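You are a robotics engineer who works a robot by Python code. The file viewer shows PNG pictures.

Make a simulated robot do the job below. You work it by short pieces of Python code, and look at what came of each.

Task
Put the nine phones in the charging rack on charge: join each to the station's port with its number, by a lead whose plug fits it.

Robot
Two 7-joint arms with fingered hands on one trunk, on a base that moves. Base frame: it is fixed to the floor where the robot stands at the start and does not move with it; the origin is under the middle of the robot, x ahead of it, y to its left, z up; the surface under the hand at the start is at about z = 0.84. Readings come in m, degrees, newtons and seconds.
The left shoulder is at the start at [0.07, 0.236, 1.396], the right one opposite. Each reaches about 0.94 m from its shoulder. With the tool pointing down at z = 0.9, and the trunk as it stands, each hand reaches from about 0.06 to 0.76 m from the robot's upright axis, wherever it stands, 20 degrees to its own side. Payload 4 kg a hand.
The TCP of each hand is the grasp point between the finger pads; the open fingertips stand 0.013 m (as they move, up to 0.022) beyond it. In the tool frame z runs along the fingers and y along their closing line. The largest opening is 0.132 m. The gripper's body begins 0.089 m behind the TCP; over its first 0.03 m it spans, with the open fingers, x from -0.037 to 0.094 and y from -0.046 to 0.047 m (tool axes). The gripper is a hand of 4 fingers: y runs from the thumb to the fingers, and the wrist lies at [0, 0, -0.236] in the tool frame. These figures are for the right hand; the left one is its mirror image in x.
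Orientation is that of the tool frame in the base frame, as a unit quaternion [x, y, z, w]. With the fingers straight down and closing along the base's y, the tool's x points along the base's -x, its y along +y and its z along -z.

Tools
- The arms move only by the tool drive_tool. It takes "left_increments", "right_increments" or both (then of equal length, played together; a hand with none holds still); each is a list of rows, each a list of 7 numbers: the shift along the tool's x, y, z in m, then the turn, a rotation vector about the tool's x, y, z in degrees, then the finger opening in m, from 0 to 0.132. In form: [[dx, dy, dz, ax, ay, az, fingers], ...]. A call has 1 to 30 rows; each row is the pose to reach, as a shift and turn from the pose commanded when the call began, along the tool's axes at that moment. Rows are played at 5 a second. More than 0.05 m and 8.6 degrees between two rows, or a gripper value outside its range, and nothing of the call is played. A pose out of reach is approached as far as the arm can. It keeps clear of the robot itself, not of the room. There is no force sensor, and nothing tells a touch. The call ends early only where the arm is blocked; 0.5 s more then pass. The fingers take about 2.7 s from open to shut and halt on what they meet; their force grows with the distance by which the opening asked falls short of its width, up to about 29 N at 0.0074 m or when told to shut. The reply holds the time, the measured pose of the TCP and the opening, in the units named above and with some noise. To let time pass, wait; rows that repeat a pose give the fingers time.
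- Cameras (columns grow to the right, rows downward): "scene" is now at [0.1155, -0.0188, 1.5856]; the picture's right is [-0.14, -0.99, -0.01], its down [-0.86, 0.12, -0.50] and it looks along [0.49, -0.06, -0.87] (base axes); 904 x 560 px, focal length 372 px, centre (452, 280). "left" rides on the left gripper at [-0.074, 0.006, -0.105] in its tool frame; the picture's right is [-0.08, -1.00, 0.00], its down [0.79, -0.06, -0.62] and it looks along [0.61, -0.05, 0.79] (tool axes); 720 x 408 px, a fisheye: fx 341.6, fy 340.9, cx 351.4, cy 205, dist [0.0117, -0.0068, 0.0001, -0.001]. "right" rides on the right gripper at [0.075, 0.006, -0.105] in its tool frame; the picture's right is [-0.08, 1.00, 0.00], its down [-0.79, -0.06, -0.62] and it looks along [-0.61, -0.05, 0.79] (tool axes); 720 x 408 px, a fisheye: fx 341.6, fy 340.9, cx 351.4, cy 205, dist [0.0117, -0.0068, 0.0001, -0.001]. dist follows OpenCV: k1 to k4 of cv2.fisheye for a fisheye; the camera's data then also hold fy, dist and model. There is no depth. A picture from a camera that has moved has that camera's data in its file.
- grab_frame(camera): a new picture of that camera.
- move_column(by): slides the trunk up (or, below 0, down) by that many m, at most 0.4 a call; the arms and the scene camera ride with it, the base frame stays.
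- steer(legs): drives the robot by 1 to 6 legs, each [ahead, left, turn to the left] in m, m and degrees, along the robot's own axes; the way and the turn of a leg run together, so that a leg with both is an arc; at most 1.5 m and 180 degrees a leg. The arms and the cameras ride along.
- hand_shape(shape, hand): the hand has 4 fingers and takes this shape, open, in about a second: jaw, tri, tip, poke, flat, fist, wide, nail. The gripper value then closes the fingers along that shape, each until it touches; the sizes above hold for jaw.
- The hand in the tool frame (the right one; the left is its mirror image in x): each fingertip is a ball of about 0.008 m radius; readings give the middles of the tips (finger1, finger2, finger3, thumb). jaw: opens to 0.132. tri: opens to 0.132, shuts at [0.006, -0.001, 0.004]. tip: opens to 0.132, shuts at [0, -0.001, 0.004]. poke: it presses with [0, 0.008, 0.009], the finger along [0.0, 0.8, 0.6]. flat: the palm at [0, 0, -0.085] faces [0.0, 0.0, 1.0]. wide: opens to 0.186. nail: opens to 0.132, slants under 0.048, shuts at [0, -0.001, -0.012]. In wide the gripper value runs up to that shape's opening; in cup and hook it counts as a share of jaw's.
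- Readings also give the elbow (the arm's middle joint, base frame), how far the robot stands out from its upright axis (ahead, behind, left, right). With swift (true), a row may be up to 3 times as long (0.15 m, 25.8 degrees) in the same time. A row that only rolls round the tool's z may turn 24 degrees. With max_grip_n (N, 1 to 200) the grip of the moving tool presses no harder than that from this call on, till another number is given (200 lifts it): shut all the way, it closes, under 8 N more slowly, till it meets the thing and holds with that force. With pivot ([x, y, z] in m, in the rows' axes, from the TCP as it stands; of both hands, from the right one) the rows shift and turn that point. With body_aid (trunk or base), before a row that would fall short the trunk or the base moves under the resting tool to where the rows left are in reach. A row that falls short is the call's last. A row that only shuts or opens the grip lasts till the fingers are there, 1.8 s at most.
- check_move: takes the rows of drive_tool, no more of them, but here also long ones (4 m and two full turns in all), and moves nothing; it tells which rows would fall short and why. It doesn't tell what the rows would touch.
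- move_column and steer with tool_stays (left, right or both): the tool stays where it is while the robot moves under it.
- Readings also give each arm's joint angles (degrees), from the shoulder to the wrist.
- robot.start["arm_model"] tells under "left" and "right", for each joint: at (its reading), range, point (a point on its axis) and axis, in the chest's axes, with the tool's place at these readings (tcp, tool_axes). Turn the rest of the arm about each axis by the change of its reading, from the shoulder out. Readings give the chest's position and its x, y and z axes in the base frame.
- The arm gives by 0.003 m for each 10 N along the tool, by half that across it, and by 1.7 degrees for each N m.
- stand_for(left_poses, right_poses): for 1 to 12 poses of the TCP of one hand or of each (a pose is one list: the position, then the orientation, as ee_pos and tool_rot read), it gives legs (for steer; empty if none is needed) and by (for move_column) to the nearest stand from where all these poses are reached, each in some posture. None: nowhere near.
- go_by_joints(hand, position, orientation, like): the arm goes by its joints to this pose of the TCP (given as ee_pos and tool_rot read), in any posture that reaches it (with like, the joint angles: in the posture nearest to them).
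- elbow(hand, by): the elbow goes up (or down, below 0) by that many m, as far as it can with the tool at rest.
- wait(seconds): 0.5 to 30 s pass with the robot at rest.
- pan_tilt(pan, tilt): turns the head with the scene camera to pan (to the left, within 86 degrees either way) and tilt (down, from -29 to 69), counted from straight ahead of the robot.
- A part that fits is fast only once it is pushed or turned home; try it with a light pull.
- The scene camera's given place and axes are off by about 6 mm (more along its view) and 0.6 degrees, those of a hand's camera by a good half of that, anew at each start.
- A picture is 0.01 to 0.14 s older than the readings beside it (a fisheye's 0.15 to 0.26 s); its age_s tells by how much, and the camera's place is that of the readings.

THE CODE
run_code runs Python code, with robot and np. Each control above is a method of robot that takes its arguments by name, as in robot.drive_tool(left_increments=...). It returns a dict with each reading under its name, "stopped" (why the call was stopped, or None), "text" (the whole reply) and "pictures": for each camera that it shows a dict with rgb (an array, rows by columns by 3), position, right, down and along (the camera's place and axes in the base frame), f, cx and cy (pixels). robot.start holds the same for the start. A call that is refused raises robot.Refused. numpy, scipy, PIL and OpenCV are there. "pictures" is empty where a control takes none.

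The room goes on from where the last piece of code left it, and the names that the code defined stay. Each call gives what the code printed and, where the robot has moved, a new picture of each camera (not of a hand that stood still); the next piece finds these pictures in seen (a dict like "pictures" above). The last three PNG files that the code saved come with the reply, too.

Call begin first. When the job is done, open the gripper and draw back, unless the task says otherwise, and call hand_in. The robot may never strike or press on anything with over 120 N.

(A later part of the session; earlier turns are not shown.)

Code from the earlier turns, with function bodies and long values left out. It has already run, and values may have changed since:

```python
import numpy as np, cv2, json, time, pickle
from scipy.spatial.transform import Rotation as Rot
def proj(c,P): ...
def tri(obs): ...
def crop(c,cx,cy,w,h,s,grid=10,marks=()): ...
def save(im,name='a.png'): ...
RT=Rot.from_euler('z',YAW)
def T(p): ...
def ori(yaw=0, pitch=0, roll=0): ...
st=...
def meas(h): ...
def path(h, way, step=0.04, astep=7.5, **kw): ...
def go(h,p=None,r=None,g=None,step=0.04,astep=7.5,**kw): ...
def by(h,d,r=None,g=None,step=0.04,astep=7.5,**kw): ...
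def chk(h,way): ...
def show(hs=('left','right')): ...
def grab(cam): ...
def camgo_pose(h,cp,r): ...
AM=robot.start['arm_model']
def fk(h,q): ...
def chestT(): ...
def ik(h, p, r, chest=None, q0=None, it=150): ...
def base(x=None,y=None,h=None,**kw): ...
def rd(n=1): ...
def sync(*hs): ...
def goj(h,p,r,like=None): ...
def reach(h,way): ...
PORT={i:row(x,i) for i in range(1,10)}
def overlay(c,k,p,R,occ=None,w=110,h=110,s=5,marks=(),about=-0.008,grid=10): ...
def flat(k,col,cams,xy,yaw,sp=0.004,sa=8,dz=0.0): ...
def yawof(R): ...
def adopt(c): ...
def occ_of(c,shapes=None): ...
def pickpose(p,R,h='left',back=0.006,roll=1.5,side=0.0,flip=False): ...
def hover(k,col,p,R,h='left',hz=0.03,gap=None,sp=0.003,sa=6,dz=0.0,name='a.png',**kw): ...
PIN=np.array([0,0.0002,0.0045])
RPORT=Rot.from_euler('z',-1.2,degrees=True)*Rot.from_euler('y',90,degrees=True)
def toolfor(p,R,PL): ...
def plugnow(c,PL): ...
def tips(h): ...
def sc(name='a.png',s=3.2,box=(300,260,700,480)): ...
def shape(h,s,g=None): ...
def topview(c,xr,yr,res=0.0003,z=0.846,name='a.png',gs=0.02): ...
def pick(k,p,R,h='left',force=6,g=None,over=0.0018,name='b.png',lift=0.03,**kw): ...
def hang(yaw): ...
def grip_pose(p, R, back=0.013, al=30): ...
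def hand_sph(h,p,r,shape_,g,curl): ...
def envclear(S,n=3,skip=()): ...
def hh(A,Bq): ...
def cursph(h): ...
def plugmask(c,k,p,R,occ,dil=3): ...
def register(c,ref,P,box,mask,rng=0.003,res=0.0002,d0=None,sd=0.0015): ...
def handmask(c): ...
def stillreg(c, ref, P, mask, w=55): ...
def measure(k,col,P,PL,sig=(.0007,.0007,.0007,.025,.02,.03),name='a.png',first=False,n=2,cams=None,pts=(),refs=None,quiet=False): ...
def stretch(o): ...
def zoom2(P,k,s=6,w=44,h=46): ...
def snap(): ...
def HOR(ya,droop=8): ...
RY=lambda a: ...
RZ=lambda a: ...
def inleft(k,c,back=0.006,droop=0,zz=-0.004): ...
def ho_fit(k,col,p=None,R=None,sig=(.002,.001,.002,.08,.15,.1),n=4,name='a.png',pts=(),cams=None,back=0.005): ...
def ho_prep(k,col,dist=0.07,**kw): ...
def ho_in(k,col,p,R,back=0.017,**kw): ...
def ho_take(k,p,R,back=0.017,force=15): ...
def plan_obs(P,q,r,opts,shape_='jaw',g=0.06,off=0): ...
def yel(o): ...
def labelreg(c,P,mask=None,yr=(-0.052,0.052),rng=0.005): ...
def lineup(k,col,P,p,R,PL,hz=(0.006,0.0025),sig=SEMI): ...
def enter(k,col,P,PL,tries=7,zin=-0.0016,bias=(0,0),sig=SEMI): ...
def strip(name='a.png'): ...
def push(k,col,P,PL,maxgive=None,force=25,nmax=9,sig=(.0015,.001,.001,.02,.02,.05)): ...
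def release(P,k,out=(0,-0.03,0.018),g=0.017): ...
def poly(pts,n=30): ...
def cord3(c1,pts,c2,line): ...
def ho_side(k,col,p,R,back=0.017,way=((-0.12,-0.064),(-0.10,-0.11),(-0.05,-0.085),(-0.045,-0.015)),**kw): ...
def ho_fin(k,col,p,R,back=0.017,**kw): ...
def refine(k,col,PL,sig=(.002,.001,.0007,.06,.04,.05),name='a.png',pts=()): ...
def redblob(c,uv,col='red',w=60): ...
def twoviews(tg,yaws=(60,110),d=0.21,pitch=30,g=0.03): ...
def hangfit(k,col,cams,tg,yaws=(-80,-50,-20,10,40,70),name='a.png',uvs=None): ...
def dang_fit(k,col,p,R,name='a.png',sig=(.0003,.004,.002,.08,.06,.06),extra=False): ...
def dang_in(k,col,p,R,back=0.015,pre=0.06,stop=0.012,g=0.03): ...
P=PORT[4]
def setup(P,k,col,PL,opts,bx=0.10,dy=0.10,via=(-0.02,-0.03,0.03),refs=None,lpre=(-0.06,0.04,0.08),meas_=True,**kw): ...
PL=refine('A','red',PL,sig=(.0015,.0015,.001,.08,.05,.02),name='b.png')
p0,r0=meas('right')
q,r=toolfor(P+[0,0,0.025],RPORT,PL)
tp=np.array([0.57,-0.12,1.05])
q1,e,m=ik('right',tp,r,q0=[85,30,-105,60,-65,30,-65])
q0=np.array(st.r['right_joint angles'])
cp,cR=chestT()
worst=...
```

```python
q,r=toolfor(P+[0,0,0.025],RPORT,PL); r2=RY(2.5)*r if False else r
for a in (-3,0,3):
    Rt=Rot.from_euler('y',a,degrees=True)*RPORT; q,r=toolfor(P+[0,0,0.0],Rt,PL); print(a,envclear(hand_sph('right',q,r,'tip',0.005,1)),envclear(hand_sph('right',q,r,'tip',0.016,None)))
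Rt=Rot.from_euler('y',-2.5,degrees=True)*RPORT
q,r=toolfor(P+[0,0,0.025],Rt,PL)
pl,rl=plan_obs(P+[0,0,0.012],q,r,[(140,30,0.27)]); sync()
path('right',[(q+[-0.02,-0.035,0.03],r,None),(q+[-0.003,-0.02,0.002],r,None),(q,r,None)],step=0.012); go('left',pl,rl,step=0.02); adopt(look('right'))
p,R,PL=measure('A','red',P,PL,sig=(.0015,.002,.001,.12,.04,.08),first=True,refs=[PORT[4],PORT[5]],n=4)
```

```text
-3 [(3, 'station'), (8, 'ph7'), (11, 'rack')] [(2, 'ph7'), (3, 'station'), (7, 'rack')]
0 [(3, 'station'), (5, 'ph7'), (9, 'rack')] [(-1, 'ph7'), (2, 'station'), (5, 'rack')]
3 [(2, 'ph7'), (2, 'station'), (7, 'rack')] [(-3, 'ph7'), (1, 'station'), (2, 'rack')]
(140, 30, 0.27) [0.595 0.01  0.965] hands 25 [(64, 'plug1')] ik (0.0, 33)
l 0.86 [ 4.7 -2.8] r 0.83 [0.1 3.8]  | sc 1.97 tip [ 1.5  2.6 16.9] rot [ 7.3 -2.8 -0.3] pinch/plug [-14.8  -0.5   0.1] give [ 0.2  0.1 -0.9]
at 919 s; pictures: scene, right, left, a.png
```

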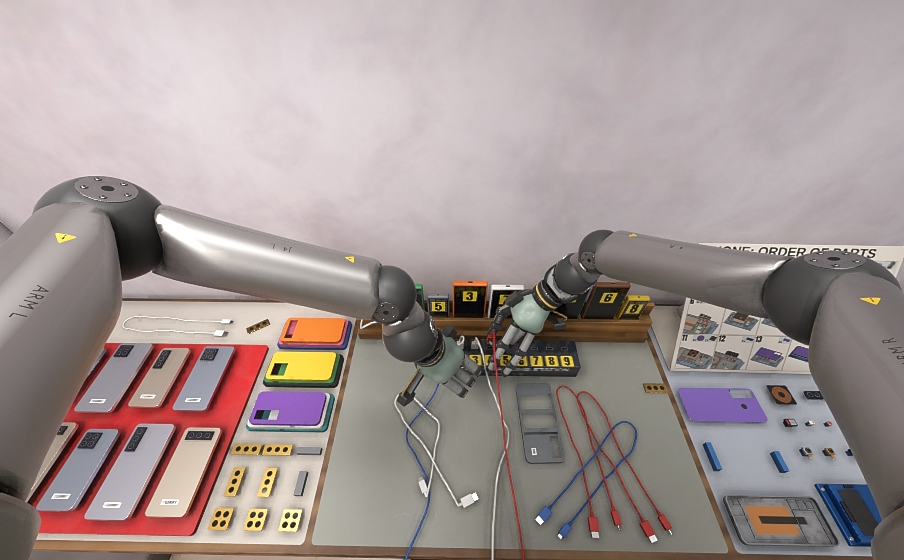

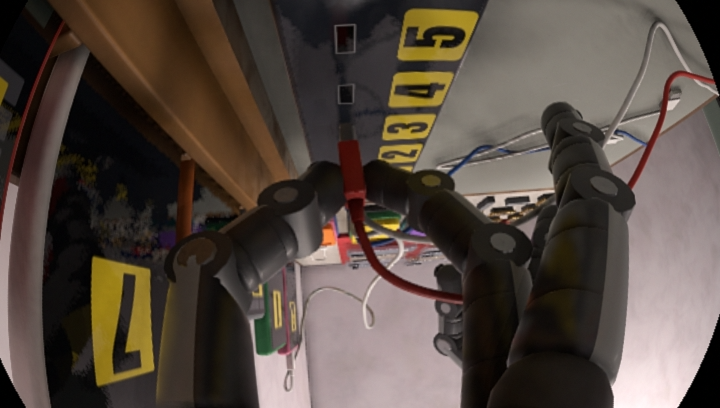

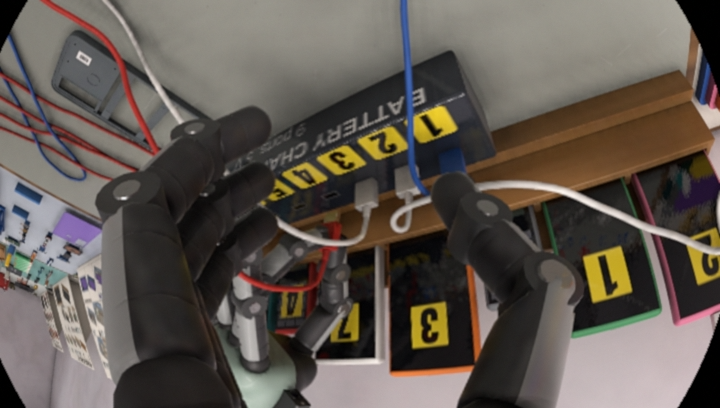

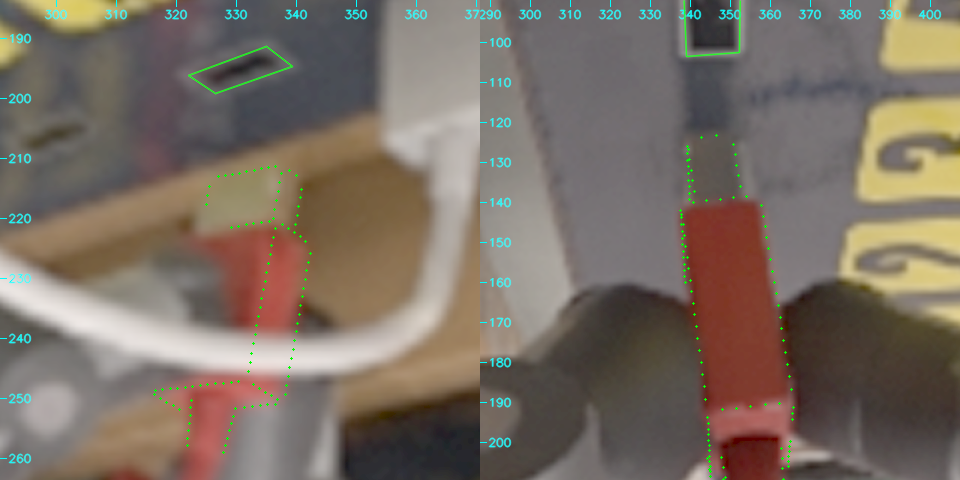

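```python
st.Rt=Rot.from_euler('y',-1.0,degrees=True)*RPORT
p,R,PL=lineup('A','red',P,p,R,PL)
ok,PL=enter('A','red',P,PL); print(ok); strip('b.png')
if ok: PL=push('A','red',P,PL,maxgive=0.008); strip('a.png')
```

```text
du [ 0.  -0.1] l 0.99 [ 4.7 -2.9] r 0.90 [0.6 3.2]  | sc 1.84 tip [ 0.5 -1.   5.8] rot [-2.8 -0.3 -0.5] pinch/plug [-15.4  -1.3   0.1] give [ 0.2 -0.5  0.1]
du [-0. -0.] l 0.99 [ 4.6 -2.8] r 0.92 [1.5 4.1]  | sc 1.86 tip [-0.2  0.5  2.2] rot [ 0.7 -0.6 -0.7] pinch/plug [-14.9  -0.7   0. ] give [-1.9  0.4 -0.6]
   down [ 0.2 -0.4 -4.2] du [-0. -0.] l 0.99 [ 4.7 -2.8] r 0.90 [0.6 2. ]  | sc 2.10 tip [ 0.4 -0.8 -1. ] rot [-1.7 -0.4 -0.3] pinch/plug [-14.6  -0.6   0.1] give [0.6 0.7 0.4]
   press [-0.2  0.4 -1.6] du [ 0.2 -0. ] l 0.99 [ 4.7 -2.9] r 0.92 [1.2 3. ]  | sc 2.04 tip [ 0.3 -0.9 -1.3] rot [-2.3 -0.4 -0.4] pinch/plug [-14.2  -0.1   0.1] give [-0.7  0.8  1.5]
   press [-0.1  0.4 -1.6] du [ 0.1 -0. ] l 0.99 [ 4.8 -2.9] r 0.91 [0.6 4.2]  | sc 2.01 tip [ 0.1  0.4 -2.6] rot [ 0.6  0.4 -0.6] pinch/plug [-14.5  -0.8   0.1] give [ 0.6 -0.6  1.9]
True
du [ 0.2 -0. ] l 0.99 [ 4.6 -2.8] r 0.89 [0.8 3.8]  | sc 1.92 tip [ 0.   0.1 -3.5] rot [-0.8 -1.3 -1.4] pinch/plug [-13.5   0.3   0.4] give [-0.3  0.9  1.3]
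du [ 0.2 -0.1] l 0.99 [ 4.7 -2.8] r 0.88 [0.5 2.5]  | sc 1.94 tip [ 0.3 -0.  -3.7] rot [-1.1 -1.7 -1.1] pinch/plug [-13.8  -0.4   0.5] give [0.5 0.7 4.3]
du [ 0.4 -0. ] l 0.97 [ 1.5 -1.8] r 0.88 [1.3 2.2]  | sc 1.92 tip [ 0.2 -0.4 -4.6] rot [-2.3 -1.  -0.9] pinch/plug [-13.2   0.2   0.6] give [-0.2  1.6  5. ]
du [ 0.3 -0. ] l 0.98 [ 1.5 -1.8] r 0.88 [0.4 3.2]  | sc 1.97 tip [ 0.3 -0.1 -5.1] rot [-0.5 -1.  -1.1] pinch/plug [-13.4  -0.4   0.7] give [ 0.6 -0.4  6.5]
du [ 0.4 -0.2] l 0.97 [ 1.4 -1.8] r 0.89 [0.7 3.2]  | sc 1.97 tip [ 0.  -0.2 -8.6] rot [-1.9 -1.1 -1. ] pinch/plug [-13.    0.2   0.6] give [0.6 0.9 5.3]
du [ 0.4 -0.2] l 0.97 [ 1.5 -1.8] r 0.88 [0.4 2.6]  | sc 1.80 tip [ 0.1 -0.3 -9.1] rot [-1.5 -0.8 -0.9] pinch/plug [-13.1   0.3   0.7] give [0.1 1.6 7.3]
du [ 0.6 -0. ] l 0.97 [ 1.4 -1.7] r 0.87 [0.4 2.6]  | sc 1.81 tip [ 0.2  0.3 -9.3] rot [-0.1 -0.3 -1.3] pinch/plug [-12.9   0.3   0.7] give [0.4 1.6 8.9]
at 932 s; pictures: scene, right, b.png, a.png
```

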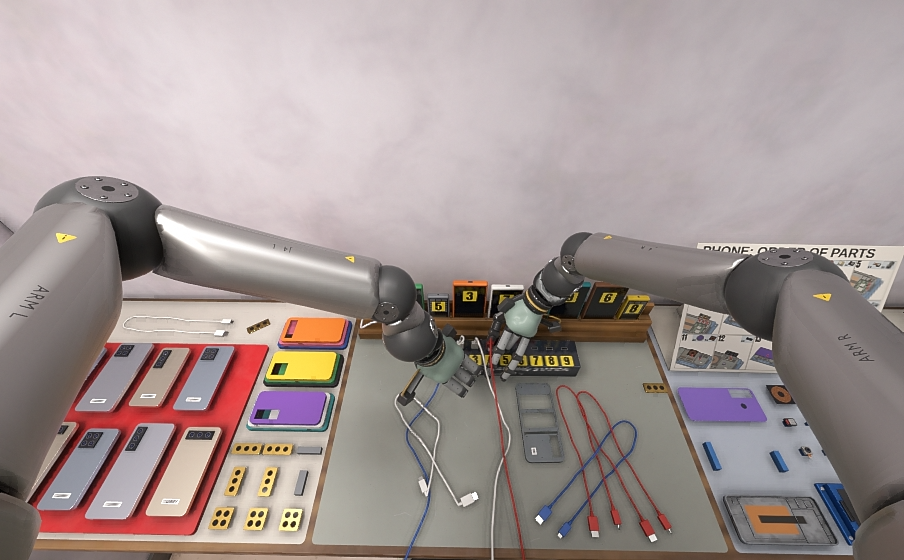

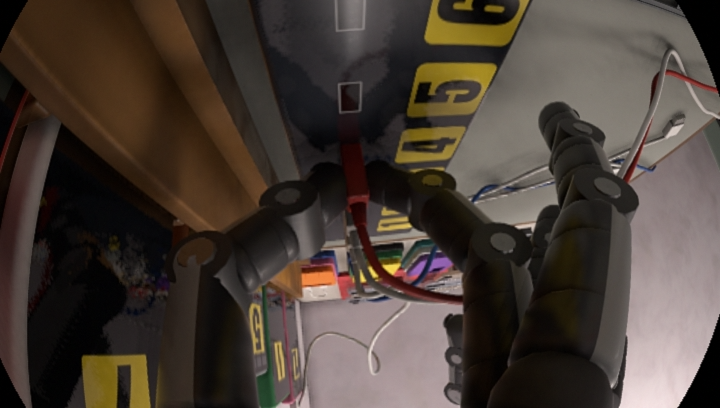

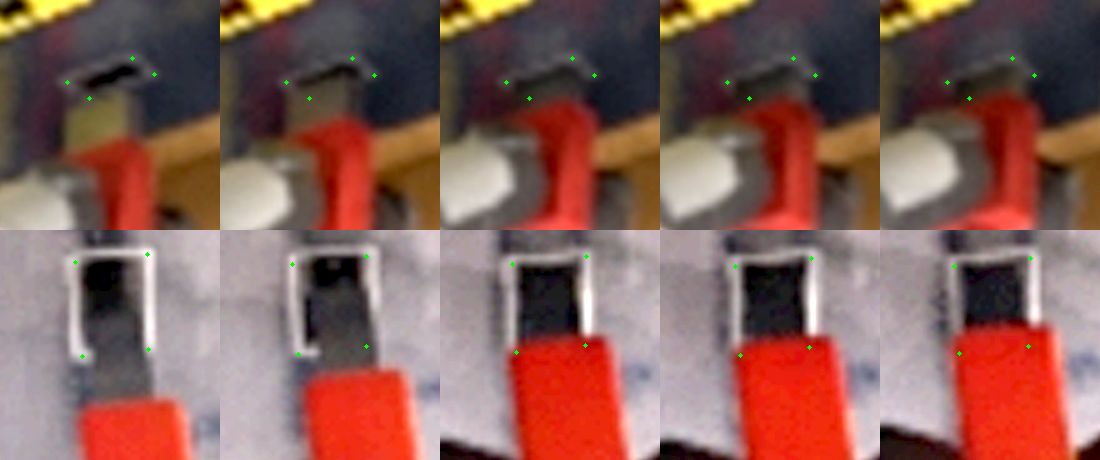

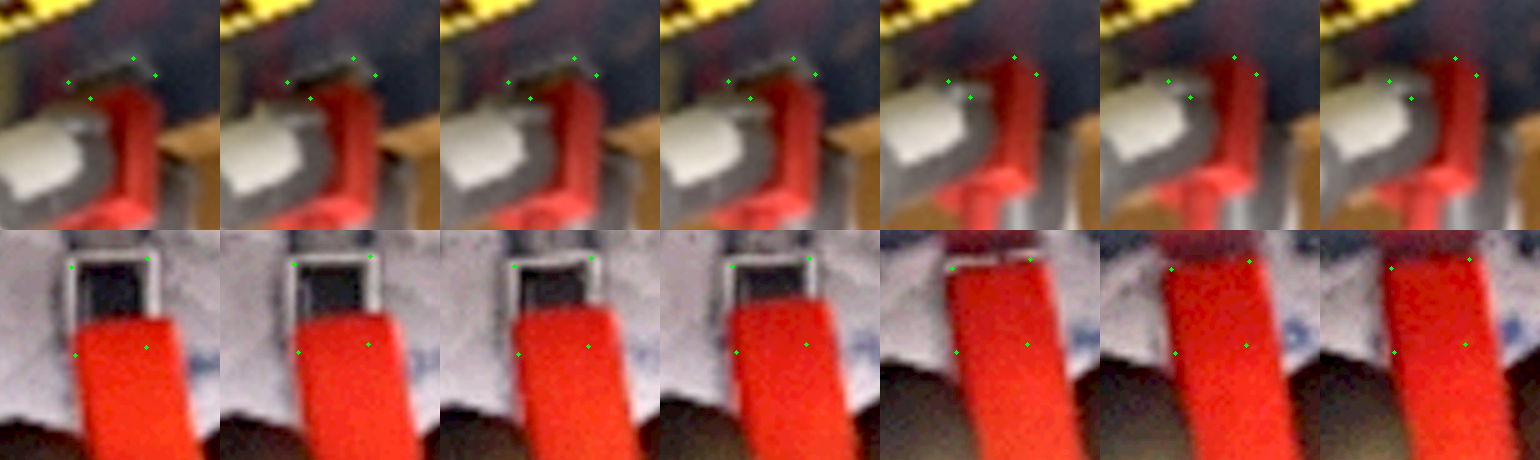

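```python
release(P,'A',g=0.015); st.port.add(4)
sync(); by('right',[-0.025,-0.05,0.08],step=0.02); by('left',[-0.05,0.03,0.08],step=0.02)
go('right',[0.52,-0.42,1.16],ori(70,30),step=0.03); go('left',[0.50,-0.05,1.10],ori(110,5),step=0.03)
print(base(-0.04,-0.30,0)); show()
```

```text
[-0.0424 -0.3059 -0.7   ]
left T [ 0.3569 -0.3816  1.0981] err mm [0. 0. 0.] deg [0. 0. 0.] gap 0.0609 J [108.3, -6.7, -109.7, 100.0, -69.7, 17.2, 35.7] elb [ 0.36 -0.15  1.51]
right T [ 0.3754 -0.7537  1.1603] err mm [0. 0. 0.] deg [0. 0. 0.] gap 0.0162 J [102.4, 94.0, -97.9, 104.8, -78.2, 26.0, -55.7] elb [ 0.03 -0.89  1.42]
at 947 s; pictures: scene, right, left, b.png
```

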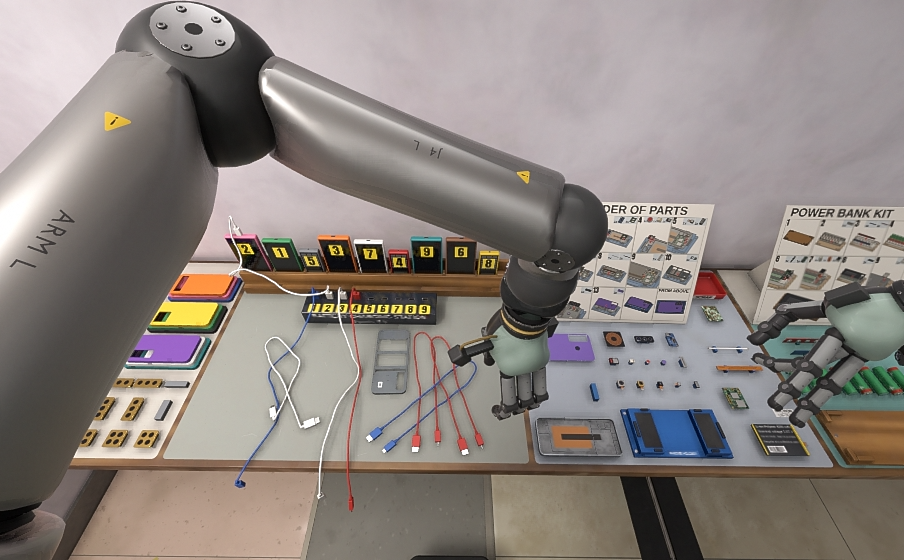

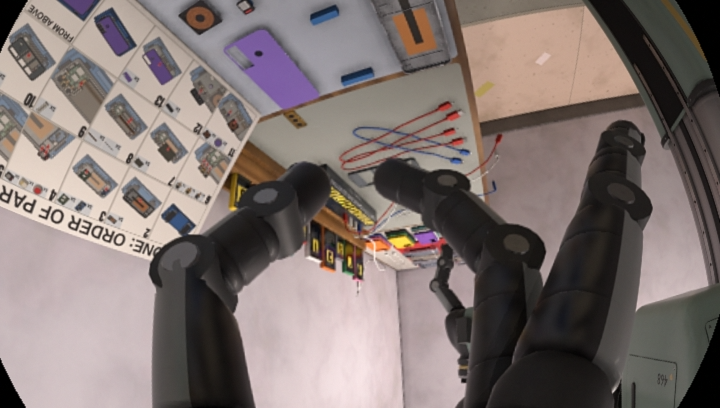

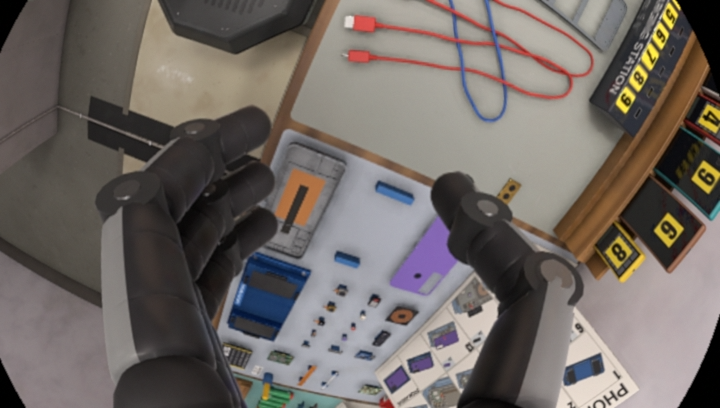

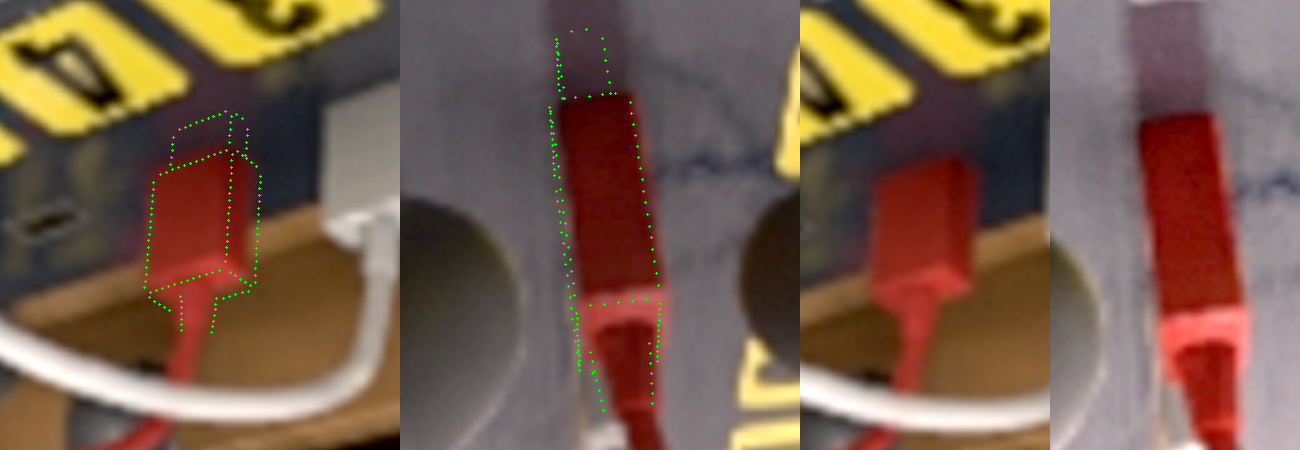

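```python
sync(); r=ori(90,25); p=camgo_pose('left',[0.45,-0.25,1.12],r); print(reach('left',[(p,r)]))
go('left',p,r,0.11); shape('left','nail',0.10)
c=look('left',2); topview(c,(0.30,0.64),(-0.42,-0.08),res=0.00035)
```

```text
True
at 952 s; pictures: scene, right, left, a.png
```

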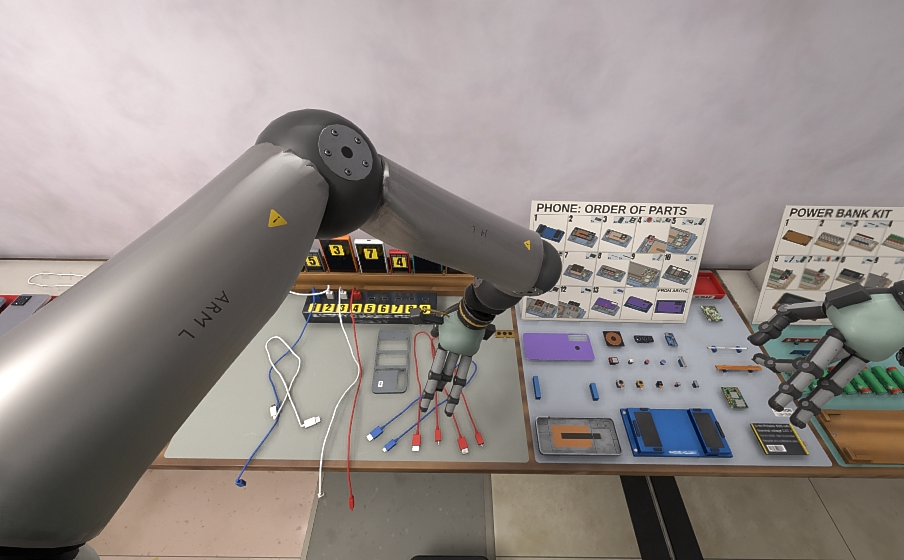

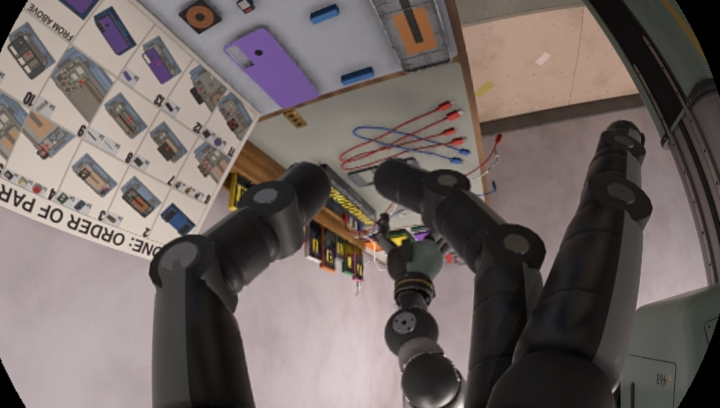

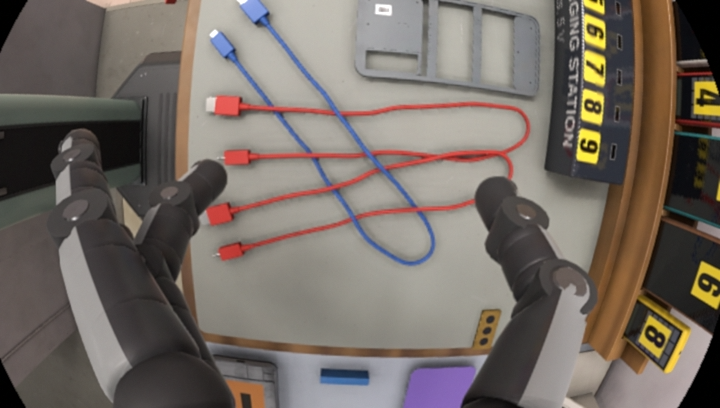

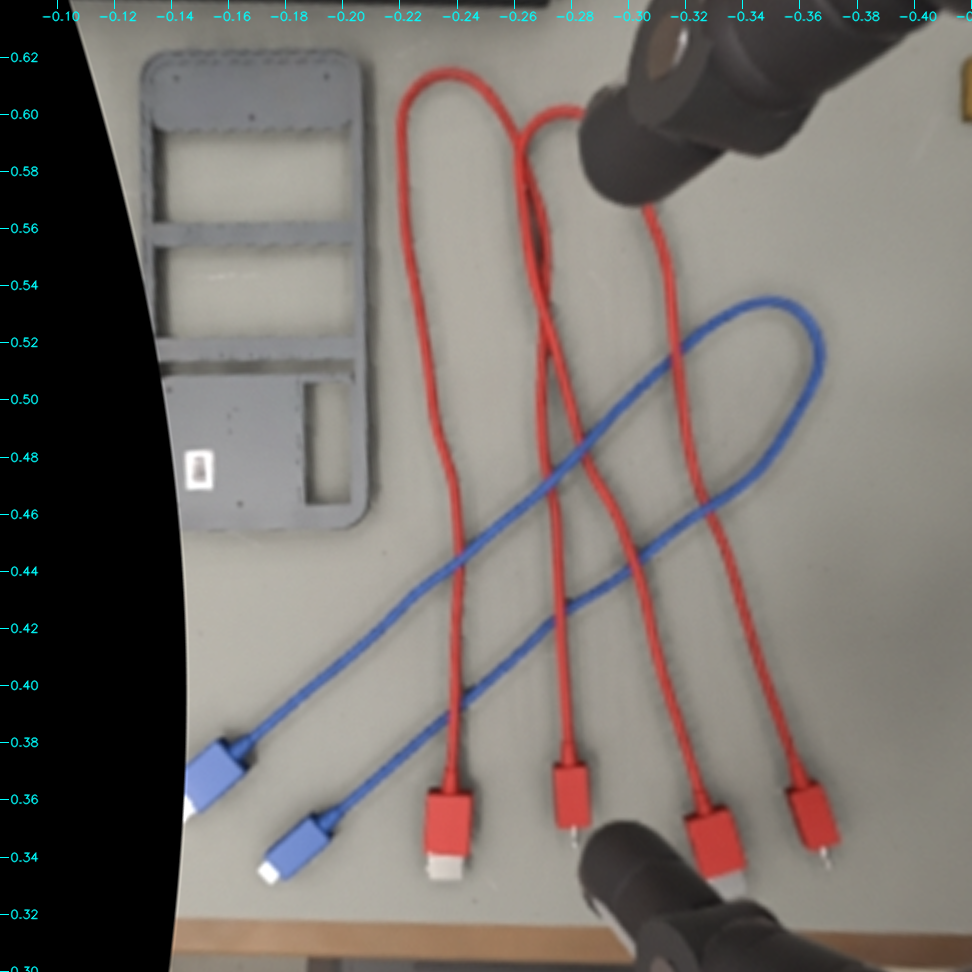

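```python
p,R,s=flat('P','red',[c],(0.361,-0.280),183); print(p,yawof(R),s)
q,r=pickpose(p,R,roll=3); sync('left')
way=[([0.38,-0.29,0.99],ori(140,0),0.022),(q+[0,0,0.94],r,0.02)]; print(chk('left',way)[:40], ik('left',q+[0,0,0.84],r)); path('left',way)
p,R=hover('P','red',p,R,roll=3,back=0.007,gap=0.020)
g=pick('P',p,R,roll=3,back=0.007); print(g)
```

```text
[ 0.3511 -0.2805  0.8455] -176.9585863743829 1.6336715881169912
every row is in reach
left fingertips at (array([  70.,   13., -115.,   93.,  -59.,  -21.,   82.]), 0.0, 25)
plug [ 0.35   -0.2826  0.8455] -176.3 score 1.39 moved [-1.1 -2.  -0. ]
down [1.  2.1 3.5] [ 0.3581 -0.281   0.8417] (0.0203, [[-24, 100, -10], [0, 18, -11], [24, 100, -10], [0, -20, -14]])
shut (0.0049, [[-23, 90, -2], [0, 8, -11], [23, 90, -1], [-1, -16, -13]])
lifted (0.0042, [[-23, 79, 3], [0, 8, -11], [23, 77, 4], [0, -15, -12]])
0.0042
at 964 s; pictures: scene, left, a.png, b.png
```

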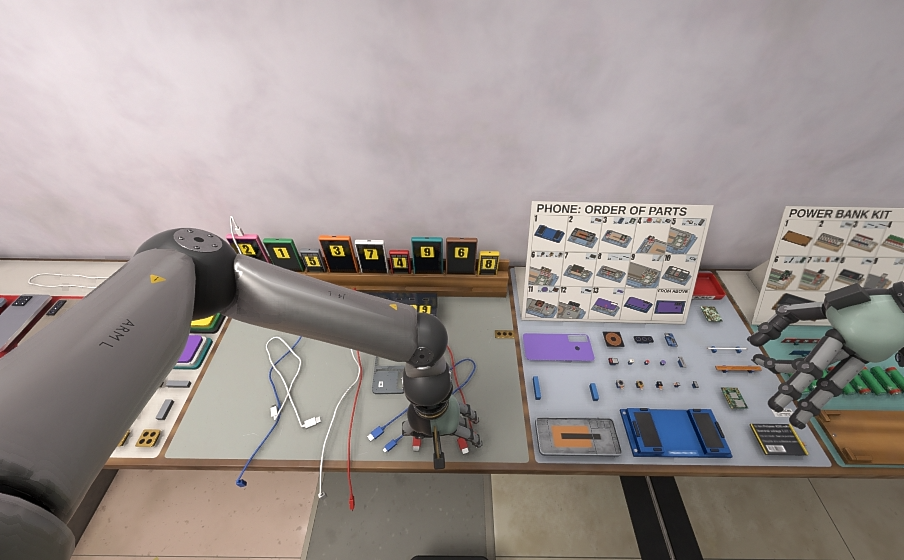

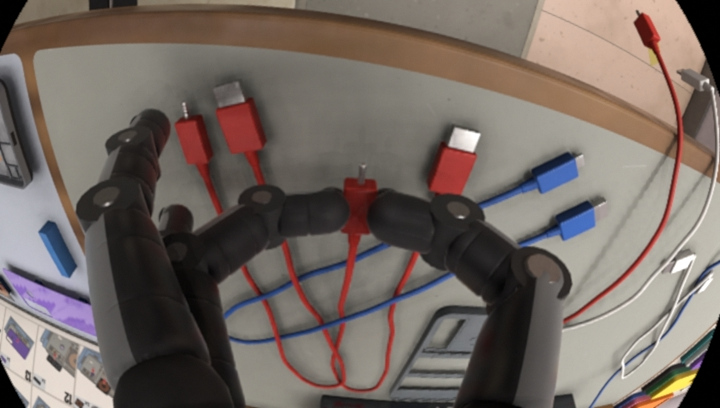

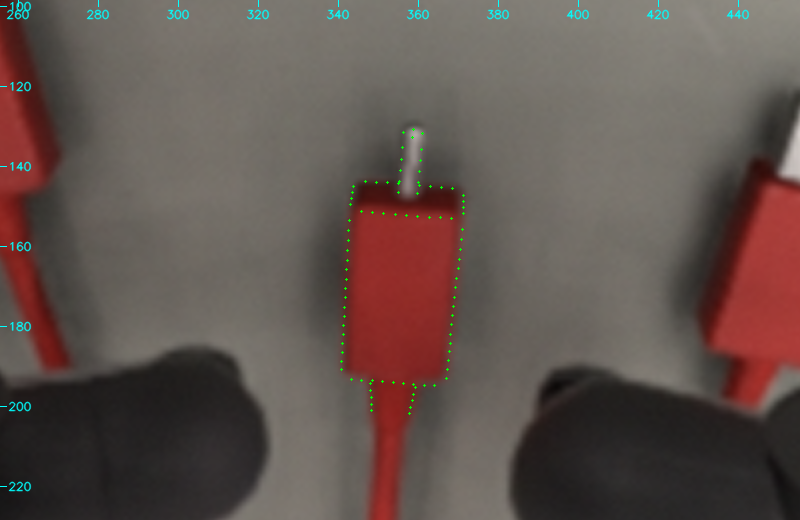

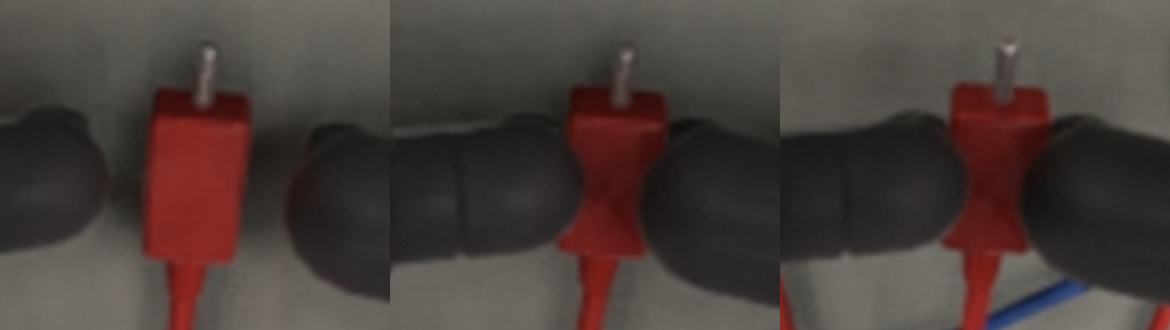

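```python
sync('left')
way=[([0.385,-0.285,0.95],ori(165,0),None),([0.45,-0.29,1.10],ori(110,10),None)]
print(chk('left',way)[:60]); path('left',way,step=0.010,astep=5)
print(tips('left')); cr=look('right',2); u=proj(cr,[0.48,-0.28,0.92]); save(crop(cr,u[0],u[1],260,200,4,0),'a.png')
```

```text
every row is in reach
left fingertips at the last pose, as n
(0.0042, [[-23, 79, 3], [0, 8, -11], [23, 77, 4], [0, -15, -12]])
at 970 s; pictures: scene, left, a.png
```

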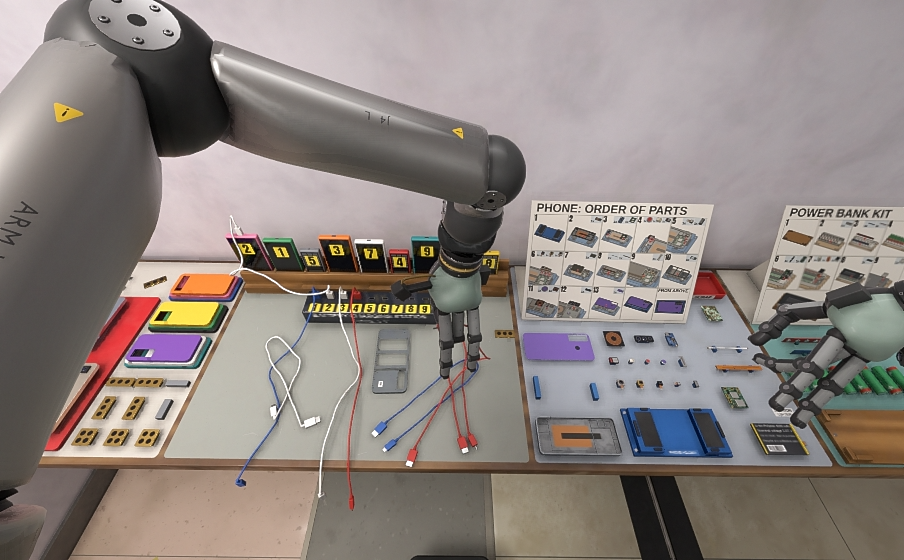

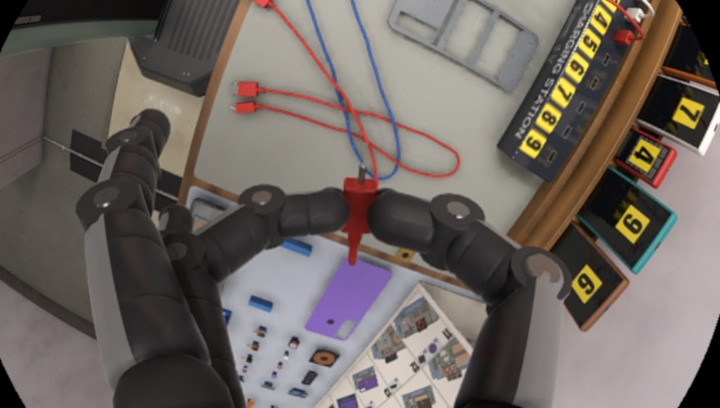

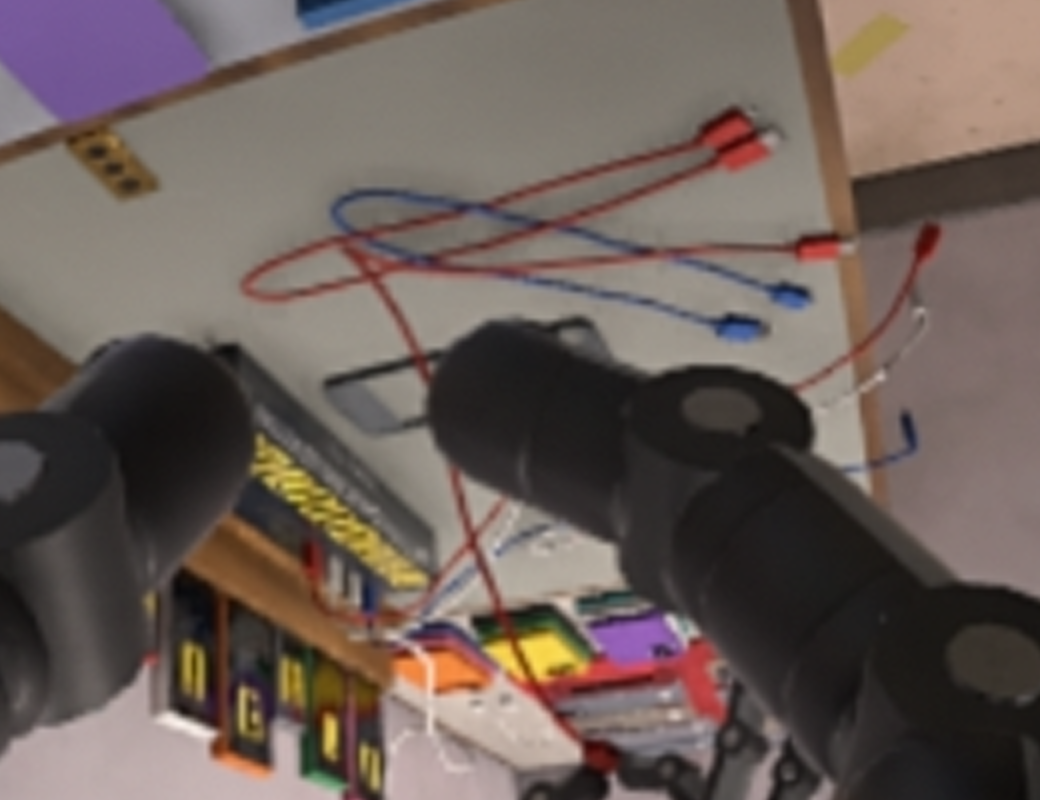

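```python
print(base(-0.08,-0.22,0,tool_stays='left')); sync()
way=[([0.47,-0.25,1.25],ori(55,25),None),([0.49,-0.22,1.36],ori(20,45),None),([0.50,-0.20,1.50],ori(0,58),None)]
print(chk('left',way)[:60]); path('left',way,step=0.010,astep=5); robot.wait(seconds=4); rd()
print(tips('left')); cs=sc('a.png',s=4,box=(300,160,580,480)); cl=grab('left')
g0=T(meas('left')[0])-[0,0,0.53]; print(proj(cs,g0),proj(cl,g0))
```

```text
[-0.0844 -0.2266 -0.7   ]
every row is in reach
left fingertips at the last pose, as n
(0.0037, [[-23, 79, 3], [0, 10, -9], [23, 77, 4], [0, -14, -12]])
[438.0208 332.0183] [332.001 299.118]
at 989 s; pictures: scene, right, left, a.png
```

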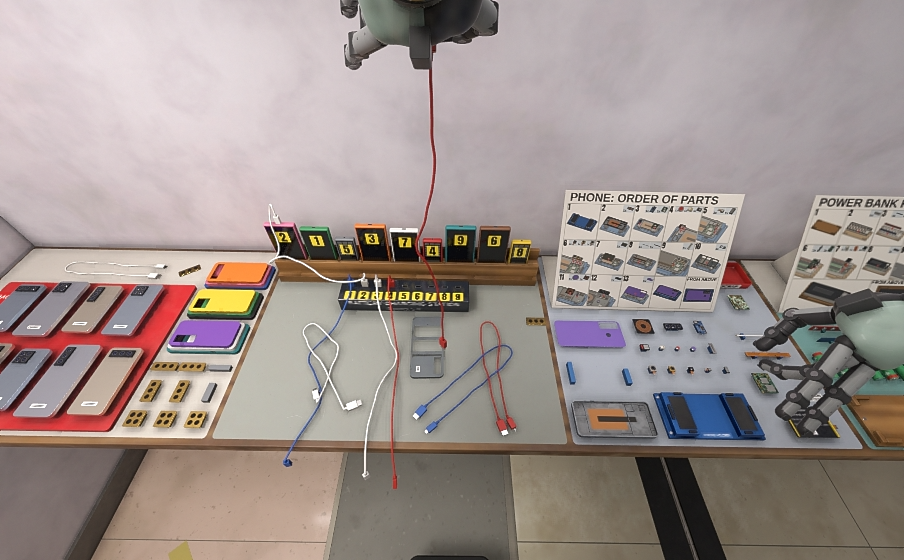

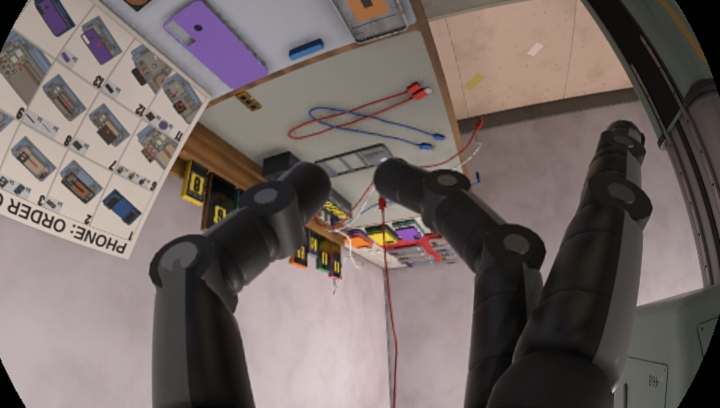

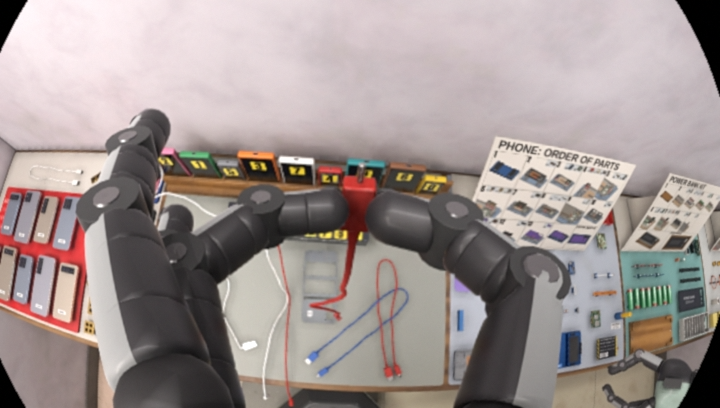

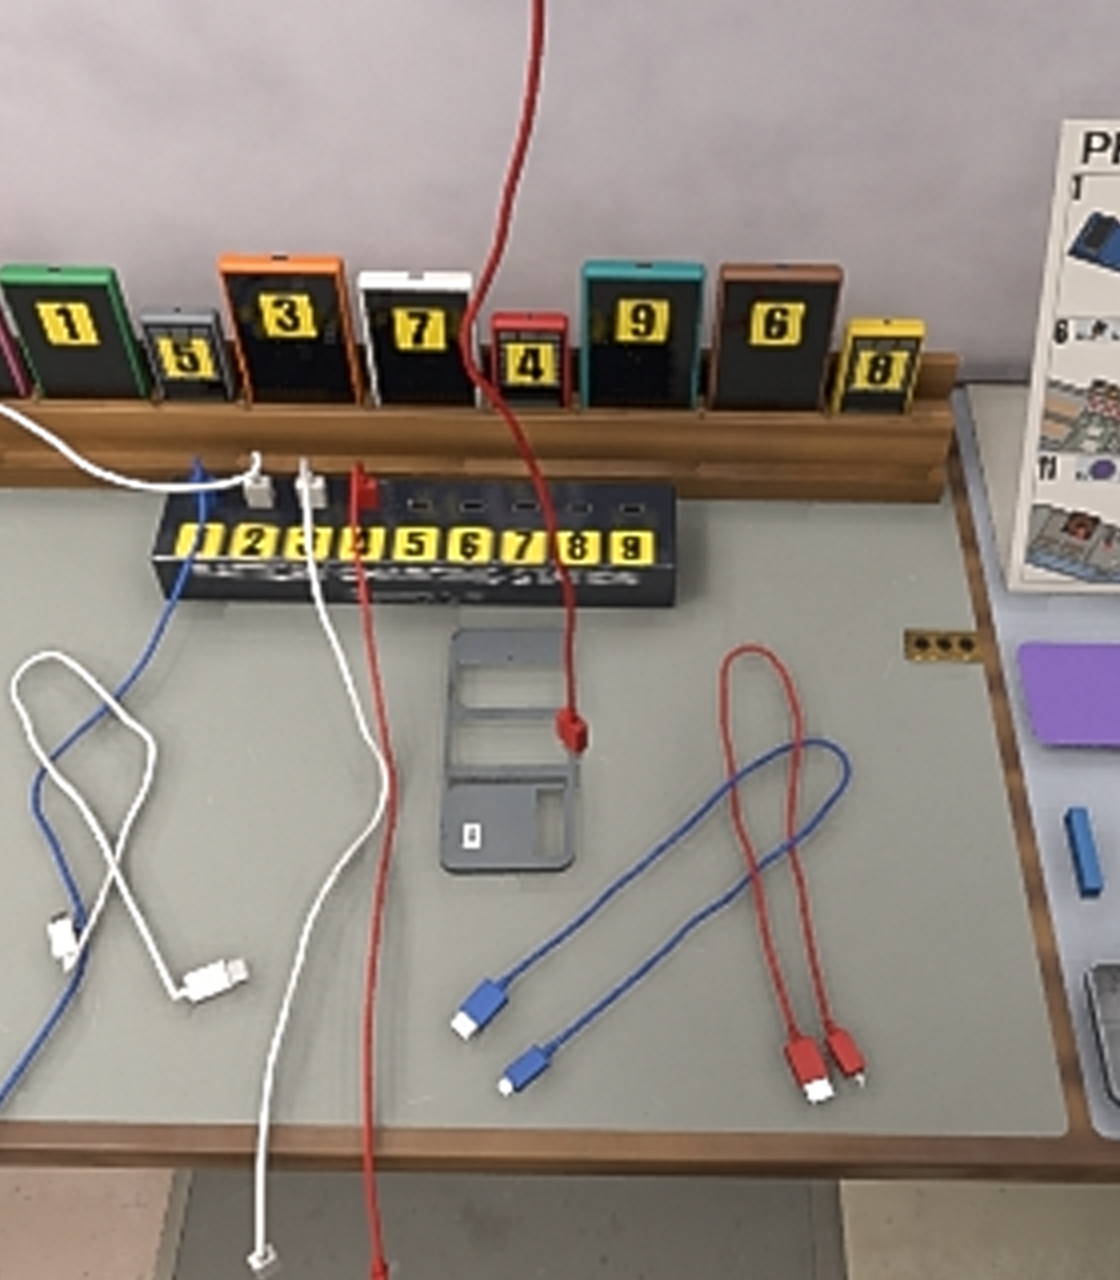

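```python
robot.wait(seconds=5); rd(); cs=grab('scene'); cr=grab('right')
tg,e=tri([(cs,redblob(cs,(441,338),'red',14)),(cr,redblob(cr,(382,203),'red',14))]); print(tg,e)
cams=twoviews(tg,yaws=(100,50))
p,R=hangfit('A','red',cams,tg)
```

```text
[ 0.4706 -0.2061  0.9718] [[-0.1, 1.5], [-1.2, 1.0]]
centre [ 0.4677 -0.2075  0.9691] [[0.4, -2.9], [0.6, 2.8]]
plug [ 0.4679 -0.2075  0.9587] axis [-0.02  0.01 -1.  ] normal yaw -36.9 sc 3.86 [3.7, 3.72, 3.85, 3.82, 3.2, 3.24]
at 1002 s; pictures: scene, right, a.png
```

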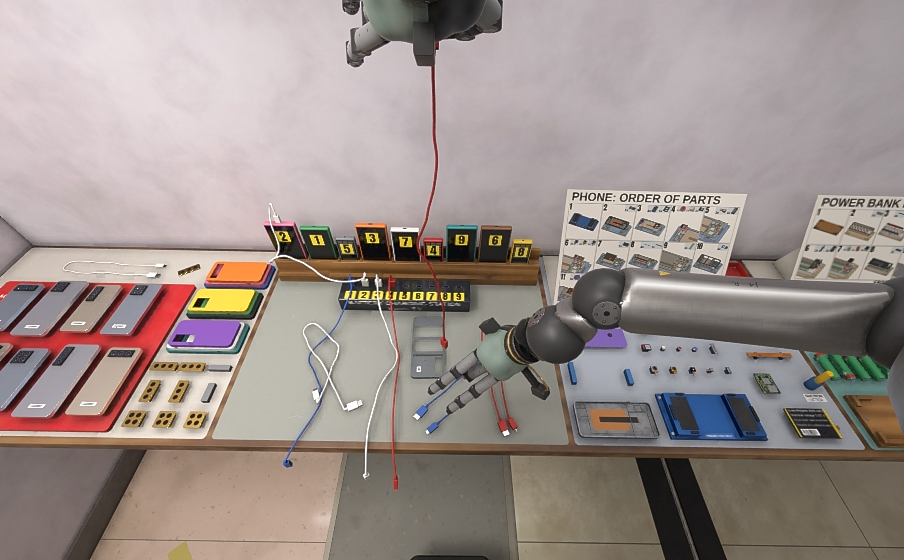

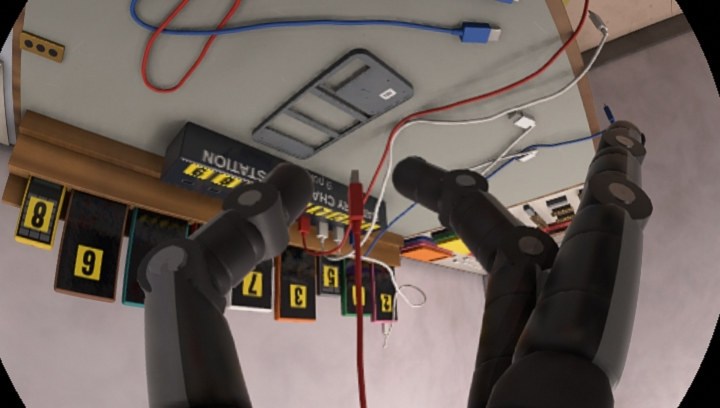

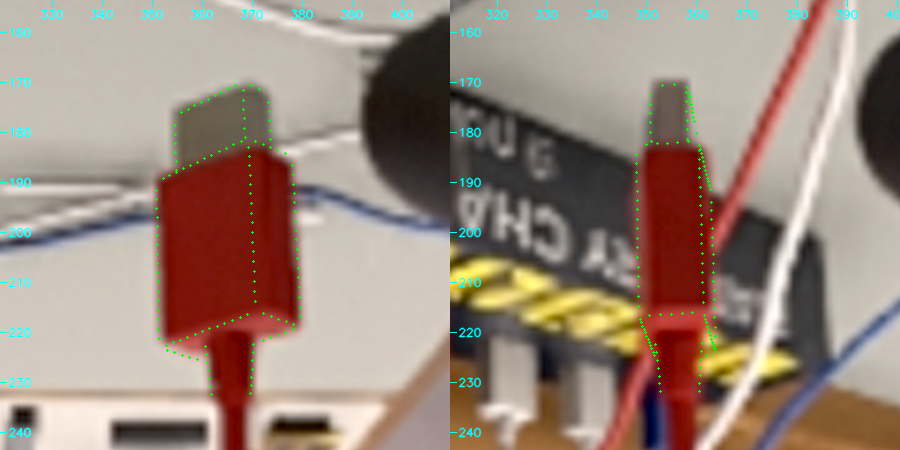

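```python
src='''
def dang_take(k,col,p,R,back=0.0155,pre=0.05,stop=0.012,g=0.028,shut=True,yoff=-0.0005):
    q,r,sd=grip_pose(p,R,back=back); sync('right'); ims=[]
    w=[(q+pre*sd,r,g),(q+stop*sd,r,g)]
    if not reach('right',w): print(chk('right',w)); return
    path('right',w[:1],step=0.025); adopt(look('right')); go('right',q+stop*sd,r,step=0.01)
    for i in range(2):
        p,R=dang_fit(k,col,p,R,sig=(.0015,.003,.003,.06,.02,1e-4),name=None); ims.append(stretch(overlay(st.cr,k,p,R,occ_of(st.cr),w=130,h=120,s=3.5)))
        e=np.array([-back,yoff,0])-st.e
        if i==0: by('right',R.apply(e),g=0.02,step=0.005)
    if np.abs(e).max()>0.004 or not shut:
        save(np.hstack(ims),'a.png'); print('not shut'); st.pR=(p,R); return
    if np.abs(e).max()>0.001: by('right',R.apply(e))
    go('right',g=0.0,max_grip_n=15); rd(); print(tips('right'))
    cr=look('right'); Rn=cr['tr'].inv()*R; PL=(PIN+Rn.apply([back-0.001,0,0]),Rn)
    PL=refine(k,col if col!='white' else 'none',PL,sig=(.0015,.001,.001,.08,.05,1e-4),name=None); ims.append(stretch(overlay(st.cr,k,*plugnow(st.cr,PL),occ_of(st.cr),w=130,h=120,s=3.5)))
    save(np.hstack(ims),'a.png'); return PL
'''
exec(src); open('lib22.py','a').write(src)
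PL=dang_take('A','red',p,hang(-40))
```

```text
plug [ 0.4661 -0.2102  0.9604] sc 1.59 pinch in plug [-14.4  -9.   -0.5] axis in tool [0.49 0.03 0.87] normal [ 0.   -1.    0.03]
plug [ 0.4658 -0.2108  0.9605] sc 1.73 pinch in plug [-15.5  -0.9  -0.5] axis in tool [0.49 0.03 0.87] normal [ 0.02 -1.    0.02]
(0.0046, [[24, 87, 0], [0, 9, 5], [-23, 82, 2], [0, -11, 3]])
sc 1.45 pinch/plug [-14.9  -0.7   0.2] turn [ 4.2 -6.2 -0. ] axis in tool [ 0.5  -0.08  0.86]
at 1010 s; pictures: scene, right, a.png
```

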